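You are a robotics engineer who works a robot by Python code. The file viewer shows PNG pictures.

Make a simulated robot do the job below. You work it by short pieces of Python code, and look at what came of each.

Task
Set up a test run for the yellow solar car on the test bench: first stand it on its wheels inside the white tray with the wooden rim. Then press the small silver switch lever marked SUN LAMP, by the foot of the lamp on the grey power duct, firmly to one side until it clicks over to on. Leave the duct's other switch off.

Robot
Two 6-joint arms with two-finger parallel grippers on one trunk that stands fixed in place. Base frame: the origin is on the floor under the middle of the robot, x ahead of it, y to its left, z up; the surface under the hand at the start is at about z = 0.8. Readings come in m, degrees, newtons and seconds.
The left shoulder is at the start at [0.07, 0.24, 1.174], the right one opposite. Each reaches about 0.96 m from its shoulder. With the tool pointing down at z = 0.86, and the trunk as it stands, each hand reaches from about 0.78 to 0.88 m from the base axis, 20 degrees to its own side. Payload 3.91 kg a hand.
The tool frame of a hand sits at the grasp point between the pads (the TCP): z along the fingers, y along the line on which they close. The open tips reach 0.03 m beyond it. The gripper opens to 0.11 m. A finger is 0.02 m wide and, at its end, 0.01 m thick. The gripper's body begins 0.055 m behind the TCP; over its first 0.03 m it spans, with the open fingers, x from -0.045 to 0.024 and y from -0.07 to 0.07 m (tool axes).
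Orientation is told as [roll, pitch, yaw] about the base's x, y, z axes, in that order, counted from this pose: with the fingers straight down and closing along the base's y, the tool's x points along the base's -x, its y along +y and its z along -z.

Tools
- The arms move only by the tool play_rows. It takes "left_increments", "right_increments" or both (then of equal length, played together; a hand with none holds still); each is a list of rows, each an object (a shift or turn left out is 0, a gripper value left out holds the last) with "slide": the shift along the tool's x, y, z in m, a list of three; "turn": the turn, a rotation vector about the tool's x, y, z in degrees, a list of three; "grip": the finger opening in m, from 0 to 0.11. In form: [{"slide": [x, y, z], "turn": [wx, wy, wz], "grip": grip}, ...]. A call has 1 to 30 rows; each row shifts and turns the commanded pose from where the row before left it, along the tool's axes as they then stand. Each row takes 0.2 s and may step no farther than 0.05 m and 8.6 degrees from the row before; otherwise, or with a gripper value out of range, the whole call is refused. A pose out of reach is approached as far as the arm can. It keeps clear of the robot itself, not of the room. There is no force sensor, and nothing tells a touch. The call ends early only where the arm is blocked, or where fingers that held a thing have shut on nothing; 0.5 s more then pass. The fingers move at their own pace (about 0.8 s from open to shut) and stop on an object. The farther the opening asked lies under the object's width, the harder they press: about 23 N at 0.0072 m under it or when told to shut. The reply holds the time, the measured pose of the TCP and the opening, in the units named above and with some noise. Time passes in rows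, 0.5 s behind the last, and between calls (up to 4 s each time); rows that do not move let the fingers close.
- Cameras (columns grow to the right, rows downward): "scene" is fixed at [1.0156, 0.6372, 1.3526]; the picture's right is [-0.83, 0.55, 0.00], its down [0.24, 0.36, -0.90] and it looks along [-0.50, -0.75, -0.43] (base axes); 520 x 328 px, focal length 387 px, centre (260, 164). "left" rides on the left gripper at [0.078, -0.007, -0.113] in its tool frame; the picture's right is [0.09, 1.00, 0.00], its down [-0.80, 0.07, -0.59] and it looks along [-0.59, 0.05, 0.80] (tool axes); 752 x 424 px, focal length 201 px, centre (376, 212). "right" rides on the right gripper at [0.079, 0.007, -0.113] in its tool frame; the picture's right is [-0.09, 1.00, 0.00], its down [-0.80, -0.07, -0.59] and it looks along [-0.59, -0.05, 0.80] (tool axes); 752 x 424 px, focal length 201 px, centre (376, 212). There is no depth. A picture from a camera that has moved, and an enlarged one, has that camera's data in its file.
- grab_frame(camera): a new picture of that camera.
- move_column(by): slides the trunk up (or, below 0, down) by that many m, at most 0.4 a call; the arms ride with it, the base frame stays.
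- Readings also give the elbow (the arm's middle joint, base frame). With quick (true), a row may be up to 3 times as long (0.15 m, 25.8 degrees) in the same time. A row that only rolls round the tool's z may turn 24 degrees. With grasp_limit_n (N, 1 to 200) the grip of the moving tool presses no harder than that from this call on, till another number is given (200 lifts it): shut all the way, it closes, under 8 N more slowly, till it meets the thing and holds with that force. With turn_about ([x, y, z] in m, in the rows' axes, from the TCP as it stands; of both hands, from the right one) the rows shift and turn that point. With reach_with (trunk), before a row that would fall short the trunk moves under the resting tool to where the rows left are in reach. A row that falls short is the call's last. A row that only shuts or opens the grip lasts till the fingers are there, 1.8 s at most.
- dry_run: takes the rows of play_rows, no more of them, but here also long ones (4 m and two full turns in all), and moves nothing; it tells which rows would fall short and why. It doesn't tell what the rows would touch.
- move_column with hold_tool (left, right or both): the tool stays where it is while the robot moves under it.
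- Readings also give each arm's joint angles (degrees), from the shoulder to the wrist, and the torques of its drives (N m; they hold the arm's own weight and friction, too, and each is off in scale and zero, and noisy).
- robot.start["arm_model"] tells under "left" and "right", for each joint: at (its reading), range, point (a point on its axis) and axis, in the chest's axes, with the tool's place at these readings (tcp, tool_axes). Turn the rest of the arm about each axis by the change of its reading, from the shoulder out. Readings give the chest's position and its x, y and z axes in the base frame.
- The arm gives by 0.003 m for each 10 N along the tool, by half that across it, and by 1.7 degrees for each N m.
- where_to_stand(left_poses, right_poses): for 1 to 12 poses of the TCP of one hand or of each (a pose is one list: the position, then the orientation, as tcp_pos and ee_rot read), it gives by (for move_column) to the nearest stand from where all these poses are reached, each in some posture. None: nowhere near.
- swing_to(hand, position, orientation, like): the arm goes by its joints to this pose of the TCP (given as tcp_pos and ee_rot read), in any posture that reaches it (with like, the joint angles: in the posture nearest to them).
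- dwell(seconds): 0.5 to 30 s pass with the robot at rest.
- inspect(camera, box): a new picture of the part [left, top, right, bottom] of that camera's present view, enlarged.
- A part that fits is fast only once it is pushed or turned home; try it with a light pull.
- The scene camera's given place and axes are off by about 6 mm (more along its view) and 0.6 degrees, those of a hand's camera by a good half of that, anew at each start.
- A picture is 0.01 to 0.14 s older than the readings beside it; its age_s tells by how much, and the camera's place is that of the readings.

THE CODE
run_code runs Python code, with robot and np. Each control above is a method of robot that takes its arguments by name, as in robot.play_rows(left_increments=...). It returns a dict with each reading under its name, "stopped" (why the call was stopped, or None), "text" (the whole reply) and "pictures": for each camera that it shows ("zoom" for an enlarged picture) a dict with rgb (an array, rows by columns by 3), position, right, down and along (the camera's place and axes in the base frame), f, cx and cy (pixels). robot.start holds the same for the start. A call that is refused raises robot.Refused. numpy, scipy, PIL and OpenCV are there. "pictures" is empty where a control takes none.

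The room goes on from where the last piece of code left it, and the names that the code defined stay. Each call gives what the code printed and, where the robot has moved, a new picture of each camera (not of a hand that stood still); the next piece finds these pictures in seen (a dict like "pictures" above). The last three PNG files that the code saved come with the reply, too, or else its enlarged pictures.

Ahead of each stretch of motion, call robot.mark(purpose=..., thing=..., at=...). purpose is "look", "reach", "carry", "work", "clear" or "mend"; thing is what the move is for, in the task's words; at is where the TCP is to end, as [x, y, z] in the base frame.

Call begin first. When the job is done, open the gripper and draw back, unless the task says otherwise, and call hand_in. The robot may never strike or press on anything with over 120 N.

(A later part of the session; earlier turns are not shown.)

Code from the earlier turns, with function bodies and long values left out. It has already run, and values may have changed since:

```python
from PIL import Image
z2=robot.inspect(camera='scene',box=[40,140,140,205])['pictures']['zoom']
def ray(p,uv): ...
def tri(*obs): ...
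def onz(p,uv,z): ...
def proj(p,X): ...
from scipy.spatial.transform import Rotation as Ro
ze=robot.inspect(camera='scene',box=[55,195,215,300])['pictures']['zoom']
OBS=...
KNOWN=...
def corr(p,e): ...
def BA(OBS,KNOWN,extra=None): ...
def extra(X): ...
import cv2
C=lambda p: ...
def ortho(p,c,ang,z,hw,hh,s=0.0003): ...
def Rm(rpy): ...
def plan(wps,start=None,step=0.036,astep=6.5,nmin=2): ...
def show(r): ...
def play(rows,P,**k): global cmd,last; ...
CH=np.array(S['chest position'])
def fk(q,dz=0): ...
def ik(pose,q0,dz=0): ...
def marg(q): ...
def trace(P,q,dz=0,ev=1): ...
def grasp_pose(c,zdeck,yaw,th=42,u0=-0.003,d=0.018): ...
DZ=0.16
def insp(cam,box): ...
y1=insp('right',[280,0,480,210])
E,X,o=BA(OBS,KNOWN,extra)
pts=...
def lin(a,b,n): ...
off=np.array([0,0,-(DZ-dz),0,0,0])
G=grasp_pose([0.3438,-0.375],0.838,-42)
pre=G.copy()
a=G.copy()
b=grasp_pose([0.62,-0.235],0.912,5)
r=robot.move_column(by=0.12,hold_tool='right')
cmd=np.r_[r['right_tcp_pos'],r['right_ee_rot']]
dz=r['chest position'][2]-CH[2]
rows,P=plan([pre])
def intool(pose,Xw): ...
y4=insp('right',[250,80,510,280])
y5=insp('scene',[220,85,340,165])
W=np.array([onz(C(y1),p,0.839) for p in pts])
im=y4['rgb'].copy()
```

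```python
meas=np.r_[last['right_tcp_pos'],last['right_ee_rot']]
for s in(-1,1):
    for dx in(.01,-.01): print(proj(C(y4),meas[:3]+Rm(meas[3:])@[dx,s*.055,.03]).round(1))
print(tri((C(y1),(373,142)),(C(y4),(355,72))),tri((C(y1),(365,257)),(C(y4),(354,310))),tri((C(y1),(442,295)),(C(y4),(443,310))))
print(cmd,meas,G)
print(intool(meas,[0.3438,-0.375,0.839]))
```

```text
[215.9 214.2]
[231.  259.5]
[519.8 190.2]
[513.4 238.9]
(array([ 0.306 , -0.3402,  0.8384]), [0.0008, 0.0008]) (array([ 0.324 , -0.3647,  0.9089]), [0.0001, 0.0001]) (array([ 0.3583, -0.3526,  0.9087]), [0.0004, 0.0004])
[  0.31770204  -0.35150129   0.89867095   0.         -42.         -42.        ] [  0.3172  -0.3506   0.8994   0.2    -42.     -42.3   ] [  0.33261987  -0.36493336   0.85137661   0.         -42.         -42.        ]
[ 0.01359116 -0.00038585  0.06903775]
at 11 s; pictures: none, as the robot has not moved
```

```python
rows,P=plan([G],step=0.022)
play(rows+[dict(),dict(grip=0.0)],P,grasp_limit_n=14)
y6=insp('right',[230,90,520,290]);y7=insp('scene',[220,90,340,170])
```

```text
{'stopped': None, 'time': 14.1, 'right_tcp_pos': [0.3332, -0.3652, 0.8544], 'right_ee_rot': [-0.2, -42.0, -42.0], 'right_width': 0.0763, 'right_joint angles': [-31.0, 11.3, 0.0, 128.2, -22.9, -69.6, 53.2], 'right_joint torques': [-2.06, 4.26, 0.77, 11.85, -0.5, 0.64, 0.18], 'right_elbow': [-0.1207, -0.3198, 0.9751], "right joints allow a turn about the tool's z of": [110.0, -220.0], 'chest position': [0.0012, 0.0007, 1.3276]}
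at 14 s; pictures: scene, right, 047_zoom.png, 048_zoom.png
```

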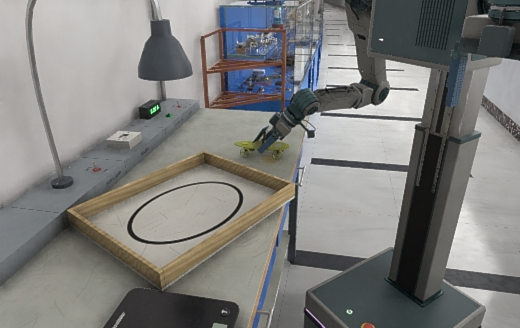

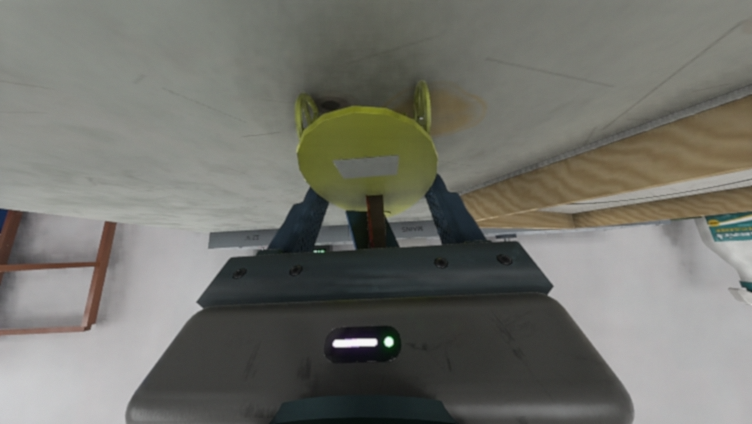

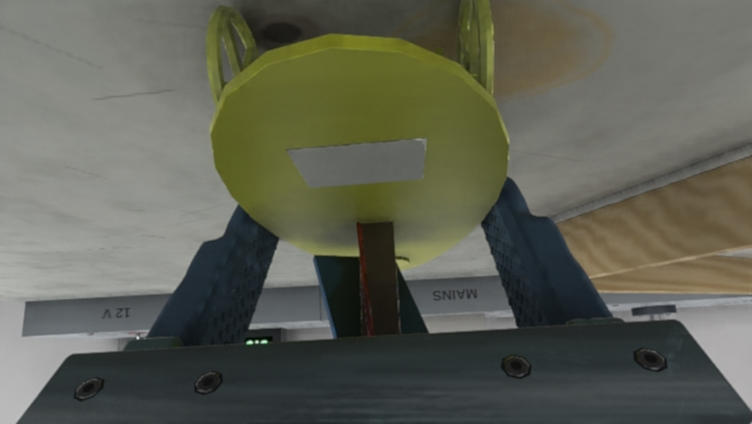

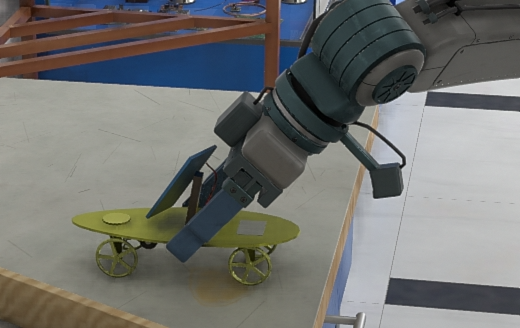

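```python
PL=grasp_pose([0.69,-0.197],0.838+0.005,15)
a=G.copy();a[:3]+=[0.008,0.004,0.05]
a2=grasp_pose([0.40,-0.345],0.838+0.075,-33)
b=grasp_pose([0.645,-0.215],0.838+0.072,12)
c=PL.copy();c[2]+=0.02
rows,P=plan([a,a2,b,c]);rows2,P2=lin(c,PL,3)
d=robot.dry_run(right_increments=rows+rows2)['text'];print(len(rows),d)
if d.startswith('every'):
    robot.mark(purpose='carry',thing='yellow solar car',at=PL[:3].tolist())
    play(rows+rows2,P2)
    y8=insp('right',[230,60,520,260]);y9=insp('scene',[130,150,260,240])
```

```text
15 every row is in reach
{'stopped': None, 'time': 18.4, 'right_tcp_pos': [0.6765, -0.2012, 0.861], 'right_ee_rot': [0.0, -41.9, 14.9], 'right_width': 0.0763, 'right_joint angles': [15.2, -0.8, 0.0, 88.3, 10.3, -62.8, -16.2], 'right_joint torques': [14.4, 0.22, 0.16, 10.32, 0.03, 0.49, 0.24], 'right_elbow': [0.1949, -0.236, 0.941], "right joints allow a turn about the tool's z of": [180.0, -150.0], 'chest position': [0.0032, 0.0006, 1.3281]}
at 19 s; pictures: scene, right, 052_zoom.png, 053_zoom.png
```

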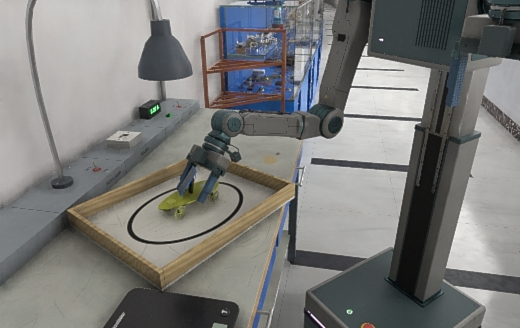

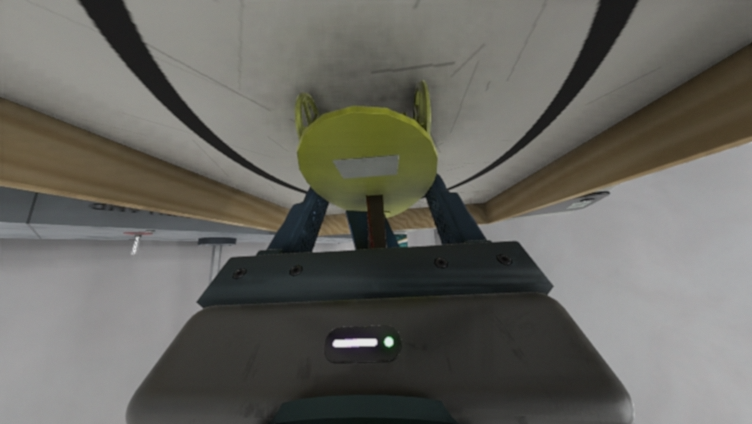

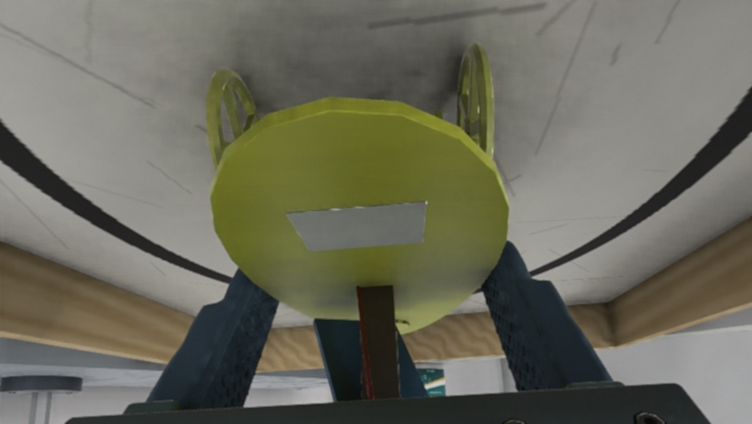

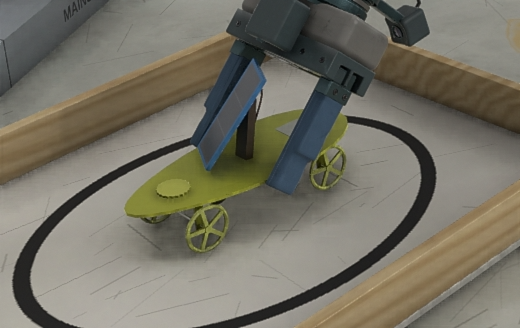

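```python
w1=insp('right',[80,195,205,266]);w2=insp('left',[30,195,155,266]);w3=insp('left',[0,60,270,270])
```

```text
at 19 s; pictures: 055_zoom.png, 056_zoom.png, 057_zoom.png
```

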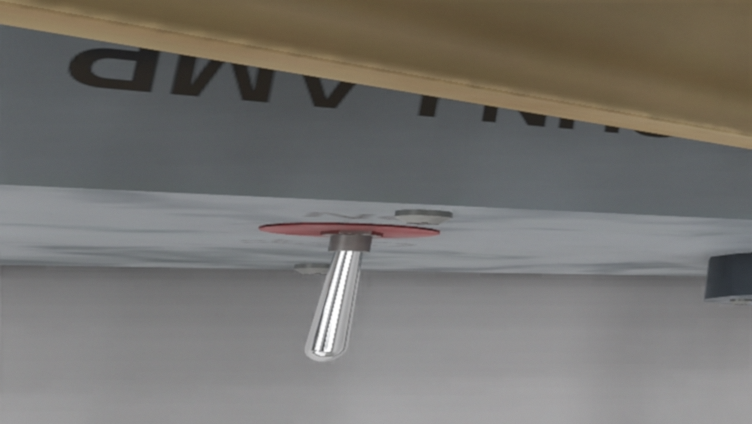

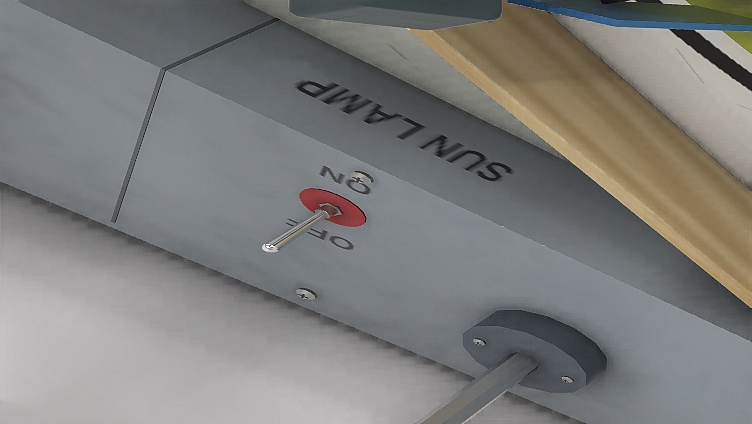

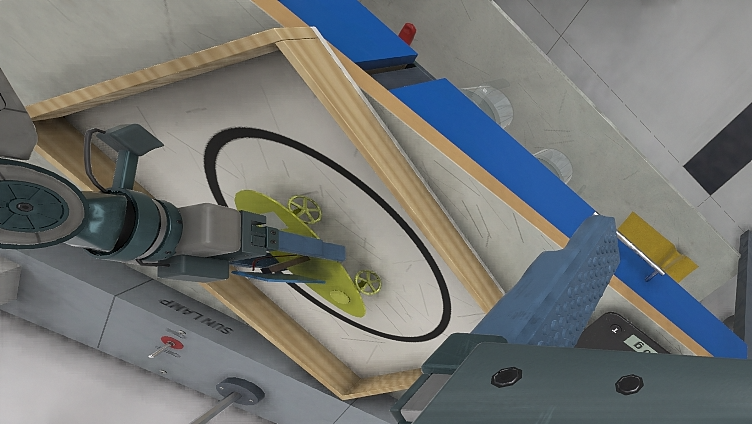

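```python
OBS['sw']+=[(w1,(350,230)),(w2,(333,207))];OBS['tip']+=[(w1,(326,350)),(w2,(269,246))]
OBS['s3']+=[(w1,(424,219)),(w2,(361,178))];OBS['s4']+=[(w1,(315,269)),(w2,(305,294))]
OBS['f1'].append((w2,(479,343)));OBS['f2'].append((w2,(567,380)));OBS['seam2'].append((w2,(163,69)))
OBS['seam2b']=[(z2,(216,87)),(w2,(114,222))]
OBS['sticker'].append((y4,(355,72)));OBS['ptf'].append((y4,(354,310)));OBS['ptn'].append((y4,(443,310)))
OBS['gear2']=[(y9,(173,187)),(w3,(340,297))]
E,X,o=BA(OBS,KNOWN,extra)
print(E.reshape(3,6)[:,:3].round(4),np.degrees(E.reshape(3,6)[:,3:]).round(2),o.cost,np.abs(o.fun).max())
for n in ('gear','gear2','sticker','sw','tip','s3','s4','seam2','seam2b','f1','c1','c2','c2b','c4','m2','sw12','tip12'): print(n,X[n])
print(tri((C(y8),(608,303)),(C(ze),(338,283))))
qn=np.array(last['right_joint angles']);dz=last['chest position'][2]-CH[2]
for pose in ([0.835,-0.447,0.885,0,-45,15],[0.835,-0.447,0.885,0,-45,25],[0.83,-0.45,0.885,0,-48,32],[0.865,-0.50,0.885,0,-45,-10],[0.865,-0.505,0.885,0,-48,10]):
    trace([np.array(pose)],qn,dz)
```

```text
[[-0.0029  0.0004 -0.0077]
 [ 0.0011 -0.0023  0.0012]
 [-0.0028  0.0005 -0.0029]] [[-0.22 -0.29  0.26]
 [ 0.12 -0.28 -0.09]
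 [-0.44  0.43  0.15]] 48.394392072128376 7.60548369649437
gear [ 0.3909 -0.4157  0.8415]
gear2 [ 0.7502 -0.1826  0.848 ]
sticker [ 0.3063 -0.3391  0.8387]
sw [ 0.8632 -0.483   0.845 ]
tip [ 0.8671 -0.4865  0.8712]
s3 [ 0.8401 -0.452   0.846 ]
s4 [ 0.9305 -0.5432  0.8457]
seam2 [ 0.7766 -0.4959  0.8445]
seam2b [ 0.8835 -0.6035  0.8437]
f1 [ 0.948  -0.4539  0.8584]
c1 [ 0.5343 -0.4376  0.8416]
c2 [ 0.4295 -0.0877  0.843 ]
c2b [ 0.4297 -0.086   0.7996]
c4 [ 0.9772 -0.293   0.8454]
m2 [ 0.7574 -0.6152  0.8739]
sw12 [ 0.4178 -0.9269  0.8449]
tip12 [ 0.4223 -0.931   0.8718]
(array([0.8668, 0.0456, 0.8077]), [0.0023, 0.0023])
[  0.835  -0.447   0.885   0.    -45.     15.   ] [ 47.  20.  35.  43. -47. -44.] err 0.0 m 33 elb [ 0.36 -0.38  1.08] wr [ 0.71 -0.48  1.02]
[  0.835  -0.447   0.885   0.    -45.     25.   ] [ 52.  21.  25.  52. -51. -62.] err 0.0 m 23 elb [ 0.38 -0.39  1.11] wr [ 0.71 -0.5   1.02]
[  0.83   -0.45    0.885   0.    -48.     32.   ] [ 56.  22.  16.  62. -53. -77.] err 0.0 m 14 elb [ 0.4  -0.39  1.13] wr [ 0.71 -0.52  1.01]
[  0.865  -0.5     0.885   0.    -45.    -10.   ] [ 57.  18.  16.  21. -31. -15.] err 0.0 m 14 elb [ 0.41 -0.37  1.13] wr [ 0.73 -0.48  1.02]
[  0.865  -0.505   0.885   0.    -48.     10.   ] [ 61.  22.   6.  56. -34. -63.] err 0.011 m 4 elb [ 0.41 -0.39  1.16] wr [ 0.72 -0.52  1.02]
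at 19 s; pictures: none, as the robot has not moved
```

```python
dn=cmd.copy();dn[2]-=0.0018
rows0,P0=lin(cmd,dn,1)
robot.mark(purpose='carry',thing='yellow solar car',at=dn[:3].tolist())
play(rows0,P0)
zt=Rm(cmd[3:])[:,2]
u1=cmd.copy();u1[:3]+=-0.025*zt+[0,0,0.02]
u2=cmd.copy();u2[:3]+=-0.03*zt+[0,-0.006,0.073]
rows,P=plan([u1,u2])
robot.mark(purpose='clear',thing='yellow solar car',at=u2[:3].tolist())
play([dict(grip=0.11)]+rows,P)
v1=insp('scene',[130,140,270,240])
rpy=[0,-45,20];PUSH=np.array([-1,1,0])/2**.5
T=np.r_[X['tip']-Rm(rpy)@[0,-0.0515,0.02],rpy]
pc=T.copy();pc[:3]-=0.014*PUSH
off=np.r_[last['right_tcp_pos'],last['right_ee_rot']]-cmd;print(off.round(4))
cmd[2]+=0.003
m1=np.array([0.73,-0.32,0.955,0,-44,17]);m2=pc.copy();m2[:3]+=[-0.016,0.002,0.035]
rows,P=plan([m1,m2,pc]);e2=T.copy();e2[:3]+=0.012*PUSH
print(pc,len(rows),robot.dry_run(right_increments=rows+lin(pc,e2,3)[0])['text'])
q=trace(P,np.array(last['right_joint angles']),dz,2)
```

```text
{'stopped': None, 'time': 19.0, 'right_tcp_pos': [0.676, -0.2013, 0.8609], 'right_ee_rot': [0.0, -41.9, 14.9], 'right_width': 0.0763, 'right_joint angles': [15.1, -0.7, 0.0, 88.3, 10.3, -62.8, -16.2], 'right_joint torques': [13.83, 0.32, 0.28, 9.17, -0.01, 0.44, 0.31], 'right_elbow': [0.1956, -0.234, 0.9393], "right joints allow a turn about the tool's z of": [180.0, -150.0], 'chest position': [0.003, 0.0007, 1.3281]}
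{'stopped': None, 'time': 21.3, 'right_tcp_pos': [0.6569, -0.2141, 0.9509], 'right_ee_rot': [-0.1, -41.9, 14.9], 'right_width': 0.1103, 'right_joint angles': [16.4, 1.0, 0.0, 102.0, 10.9, -77.5, -13.1], 'right_joint torques': [15.48, 1.56, 0.88, 11.26, 0.03, 0.75, 0.3], 'right_elbow': [0.2057, -0.2464, 0.9419], "right joints allow a turn about the tool's z of": [180.0, -150.0], 'chest position': [0.0036, 0.0005, 1.328]}
[ 0.0008 -0.002   0.001  -0.1     0.1    -0.1   ]
[  0.8460962   -0.45284222   0.88534214   0.         -45.          20.        ] 12 every row is in reach
[  0.656  -0.212   0.953   0.    -42.     15.   ] [ 17.   1. 102.  11. -77. -13.] err 0.0 m 24 elb [ 0.21 -0.25  0.94] wr [ 0.53 -0.24  1.09]
[  0.675  -0.24    0.954   0.    -42.635  15.488] [ 19.   5.  98.  16. -75. -13.] err 0.0 m 28 elb [ 0.22 -0.28  0.95] wr [ 0.55 -0.27  1.09]
[  0.713  -0.296   0.955   0.    -43.686  16.523] [ 23.  12.  90.  24. -71. -16.] err 0.0 m 35 elb [ 0.25 -0.33  0.97] wr [ 0.59 -0.33  1.09]
[  0.753  -0.355   0.953   0.    -44.329  17.764] [ 29.  18.  78.  33. -66. -23.] err 0.0 m 41 elb [ 0.28 -0.37  1.  ] wr [ 0.63 -0.4   1.09]
[  0.796  -0.42    0.941   0.    -44.815  19.3  ] [ 37.  22.  60.  41. -61. -35.] err 0.0 m 45 elb [ 0.32 -0.39  1.04] wr [ 0.67 -0.46  1.08]
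[  0.832  -0.451   0.918   0.    -45.     20.   ] [ 47.  21.  39.  46. -54. -47.] err 0.0 m 37 elb [ 0.36 -0.39  1.08] wr [ 0.71 -0.5   1.05]
[  0.846  -0.453   0.885   0.    -45.     20.   ] [ 54.  20.  22.  50. -46. -58.] err 0.0 m 20 elb [ 0.39 -0.38  1.12] wr [ 0.72 -0.5   1.02]
at 21 s; pictures: scene, right, 060_zoom.png
```

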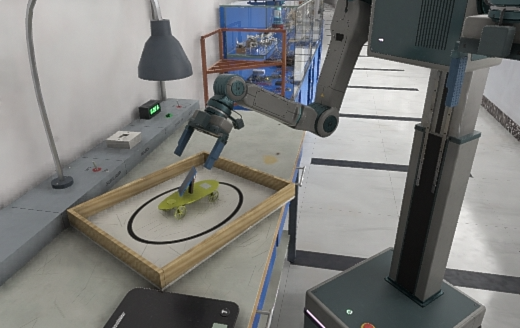

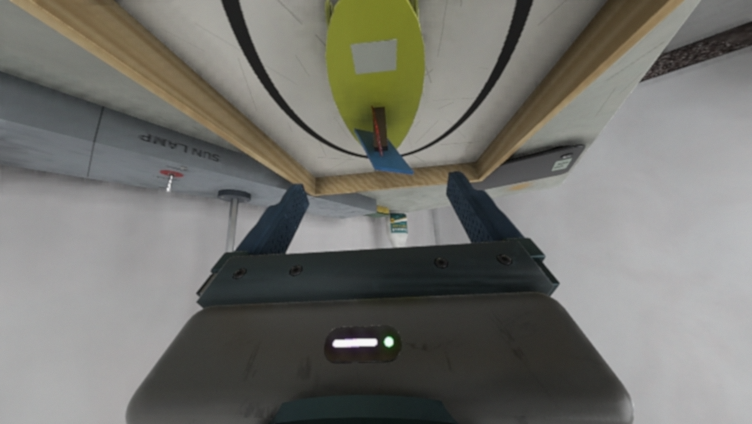

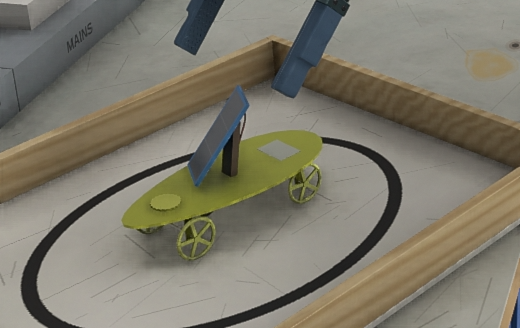

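```python
v2=insp('right',[110,145,235,216])
cmd=np.r_[last['right_tcp_pos'],last['right_ee_rot']]
m0=np.array([0.659,-0.228,0.972,0,-42,15]);m1=np.array([0.72,-0.32,0.972,0,-44,17])
rows,P=plan([m0,m1,m2,pc])
d=robot.dry_run(right_increments=rows)['text'];print(d)
if d.startswith('every'):
    robot.mark(purpose='reach',thing='SUN LAMP switch lever',at=pc[:3].tolist())
    play(rows,P)
    v3=insp('right',[250,140,410,230]);v4=insp('scene',[55,135,145,192])
```

```text
every row is in reach
{'stopped': None, 'time': 24.8, 'right_tcp_pos': [0.8455, -0.4491, 0.8883], 'right_ee_rot': [-0.2, -45.3, 20.1], 'right_width': 0.1103, 'right_joint angles': [51.6, 20.3, 0.0, 26.6, 49.2, -47.8, -55.6], 'right_joint torques': [24.6, 5.82, 0.3, 10.79, 0.21, 0.52, 0.16], 'right_elbow': [0.3867, -0.3827, 1.1046], "right joints allow a turn about the tool's z of": [230.0, -110.0], 'chest position': [0.0045, 0.0001, 1.3274]}
at 25 s; pictures: scene, right, 063_zoom.png, 066_zoom.png, 067_zoom.png
```

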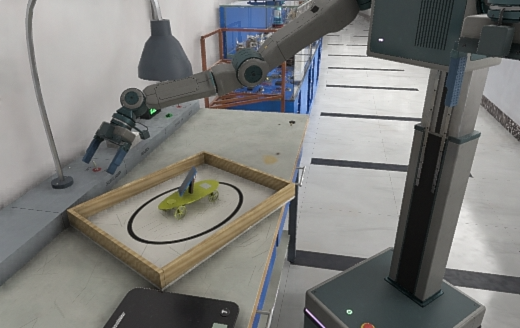

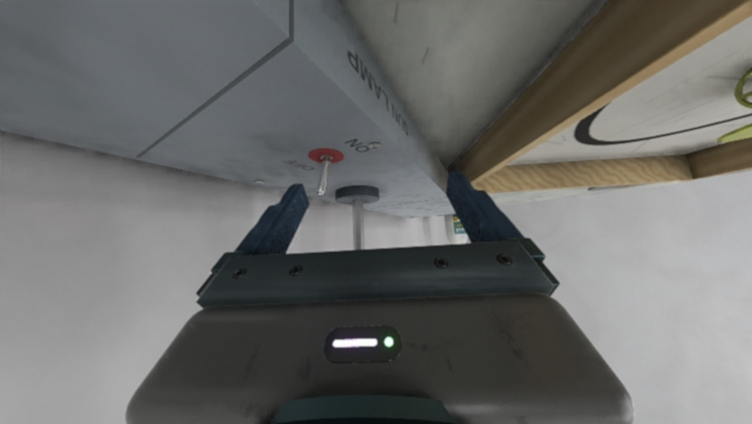

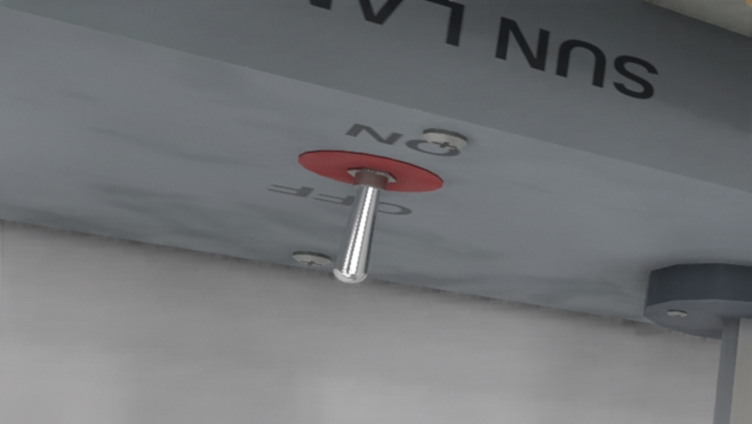

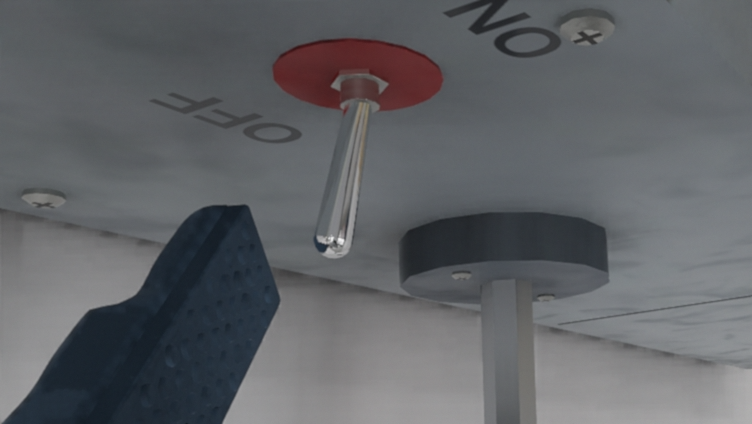

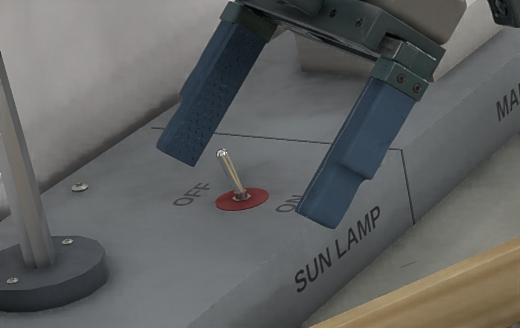

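```python
meas=np.r_[last['right_tcp_pos'],last['right_ee_rot']]
cor=[meas[:3]+Rm(meas[3:])@[dx,-.055,.03] for dx in(.01,-.01)]
o3=np.mean([proj(C(v3),c)-u for c,u in zip(cor,[(247,206),(280,300)])],0)
o4=np.mean([proj(C(v4),c)-u for c,u in zip(cor,[(194,166),(158,150)])],0)
print(o3,o4)
for a3,a4 in((0,0),(o3,o4)):
    t,e=tri((C(v3),np.array((333,240))+a3),(C(v4),np.array((222,154))+a4));b,e2=tri((C(v3),np.array((358,75))+a3),(C(v4),np.array((242,199))+a4))
    print(t,e,b,e2,intool(meas,t).round(4))
t2=tri((C(v3),(333,240)),(C(v2),(350,270)),(C(w1),(326,350)));print(t2,intool(meas,t2[0]))
print('push in tool',Rm(meas[3:]).T@PUSH)
```

```text
[21.0424139  -5.61415547] [8.88675366 3.88419275]
[ 0.8674 -0.486   0.8701] [0.0001, 0.0001] [ 0.863  -0.4819  0.8446] [0.0004, 0.0004] [ 0.0074 -0.0421  0.0186]
[ 0.8644 -0.4825  0.8692] [0.0007, 0.0007] [ 0.8601 -0.4784  0.8438] [0.0005, 0.0005] [ 0.0092 -0.0378  0.018 ]
(array([ 0.866 , -0.4859,  0.8704]), [0.0001, 0.0005, 0.0005]) [ 0.00807756 -0.0415431   0.01743054]
push in tool [ 0.29615436  0.90599383 -0.30243639]
at 25 s; pictures: none, as the robot has not moved
```

```python
a=cmd.copy();a[:3]+=0.009*PUSH+[0,0,-0.003]
b=cmd.copy();b[:3]+=0.025*PUSH+[0,0,-0.003]
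rows=lin(cmd,a,1)[0];r2,P=lin(a,b,3)
robot.mark(purpose='work',thing='SUN LAMP switch lever',at=b[:3].tolist())
play(rows+r2,P)
v5=insp('right',[230,140,390,230]);v6=insp('scene',[55,135,145,192])
```

```text
{'stopped': None, 'time': 26.0, 'right_tcp_pos': [0.8296, -0.4343, 0.8846], 'right_ee_rot': [-0.4, -45.4, 20.3], 'right_width': 0.1103, 'right_joint angles': [44.5, 20.0, 0.0, 39.3, 46.2, -50.6, -48.4], 'right_joint torques': [21.93, 5.06, 0.88, 10.34, 0.39, -0.13, 0.36], 'right_elbow': [0.3543, -0.3805, 1.07], "right joints allow a turn about the tool's z of": [220.0, -120.0], 'chest position': [0.0046, -0.0013, 1.3282]}
at 27 s; pictures: scene, right, 070_zoom.png, 071_zoom.png
```

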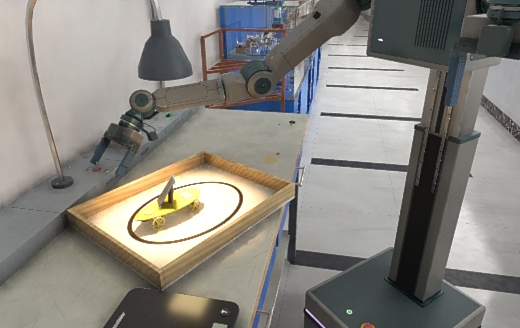

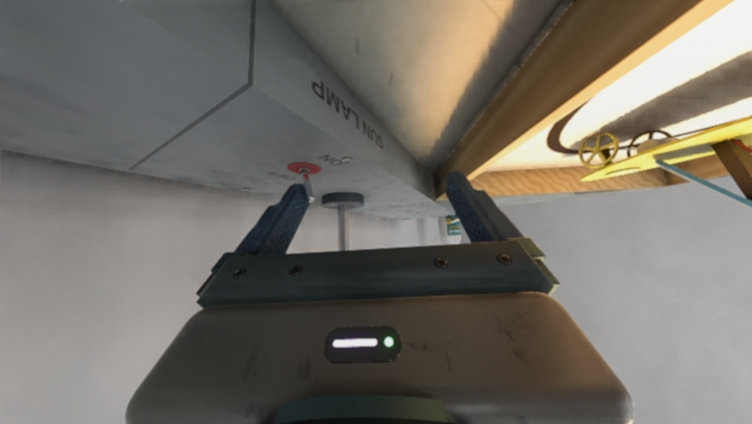

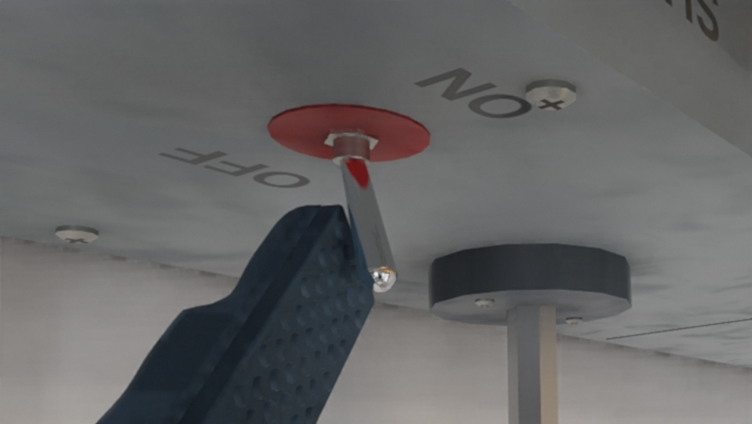

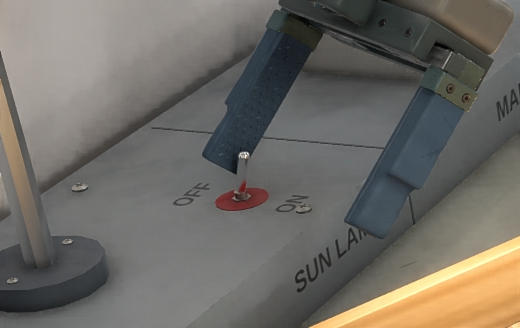

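```python
Rt=Rm(cmd[3:])
a=cmd.copy();a[:3]+=Rt@[-0.01,-0.004,-0.035]
b=cmd.copy();b[:3]=[0.70,-0.485,0.99]
rows,P=plan([a,b])
d=robot.dry_run(right_increments=rows)['text'];print(d)
if d.startswith('every'):
    robot.mark(purpose='clear',thing='SUN LAMP switch lever',at=b[:3].tolist())
    play(rows,P)
    v7=insp('scene',[60,135,300,290]);v8=insp('scene',[55,135,145,192]);v9=insp('scene',[110,85,210,150])
```

```text
every row is in reach
{'stopped': None, 'time': 29.2, 'right_tcp_pos': [0.6977, -0.4822, 0.991], 'right_ee_rot': [-0.2, -45.3, 20.1], 'right_width': 0.1103, 'right_joint angles': [24.1, 36.6, 0.0, 81.5, 54.2, -65.8, -26.7], 'right_joint torques': [16.67, 11.98, 0.44, 9.68, 0.18, 0.9, 0.19], 'right_elbow': [0.2218, -0.487, 1.0384], "right joints allow a turn about the tool's z of": [200.0, -140.0], 'chest position': [0.003, -0.001, 1.3279]}
at 29 s; pictures: scene, right, 075_zoom.png, 076_zoom.png, 077_zoom.png
```

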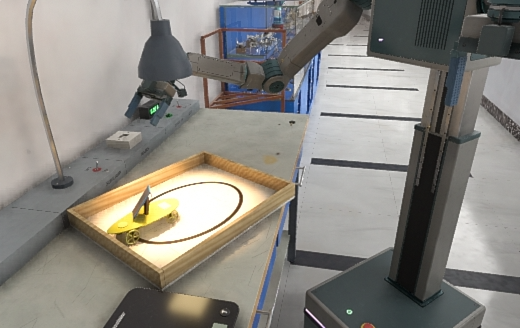

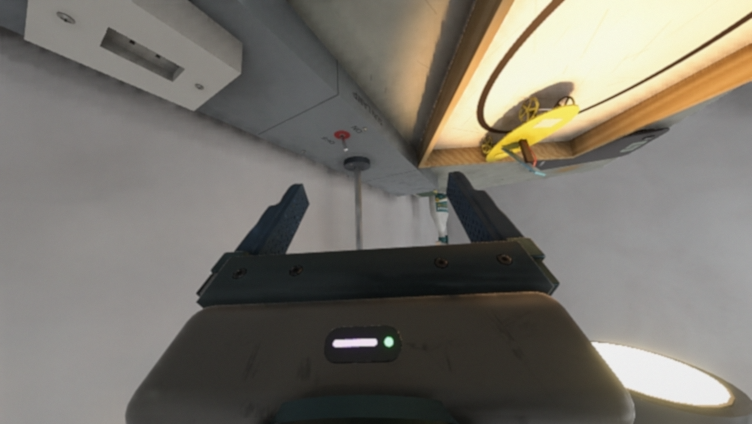

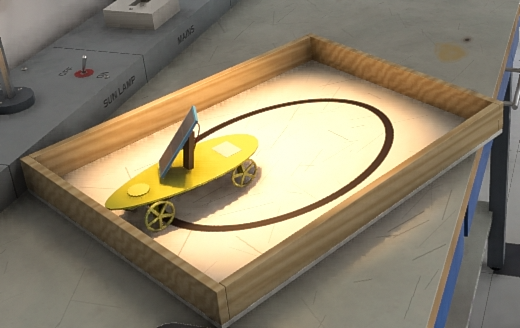

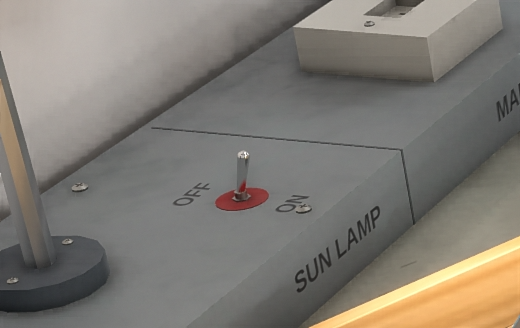

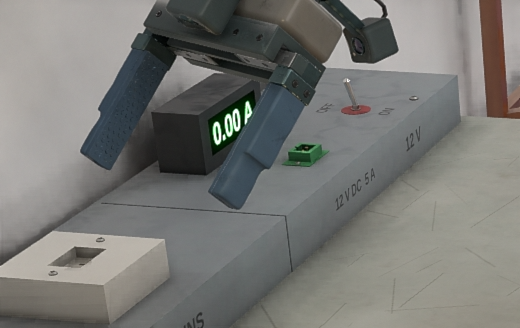

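```python
robot.dwell(seconds=2)
v7=insp('scene',[60,135,300,290]);v10=insp('left',[60,110,280,270])
```

```text
at 31 s; pictures: scene, 080_zoom.png, 081_zoom.png
```

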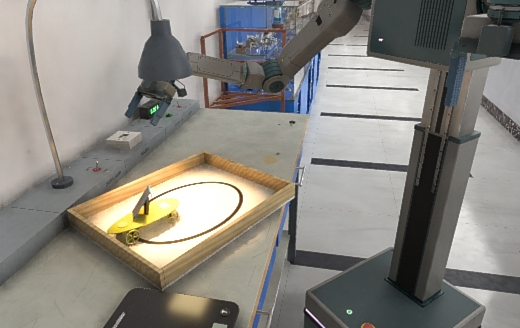

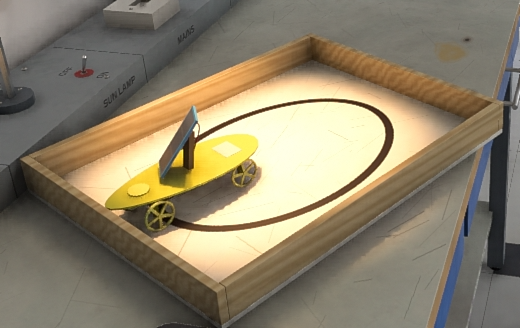

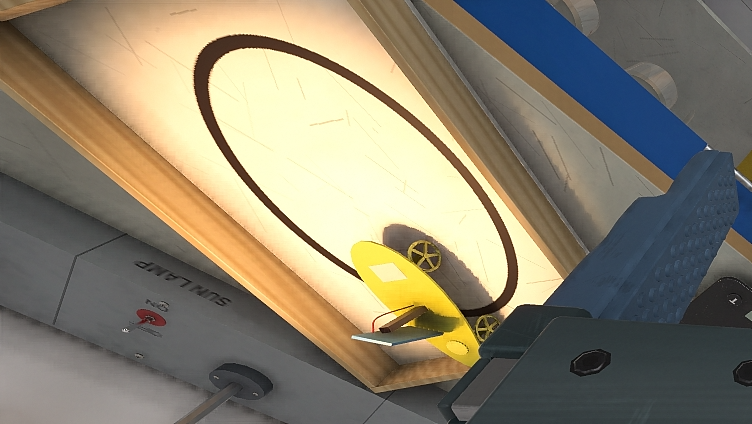

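Request:
hand_in()

```text
Handed in.
```

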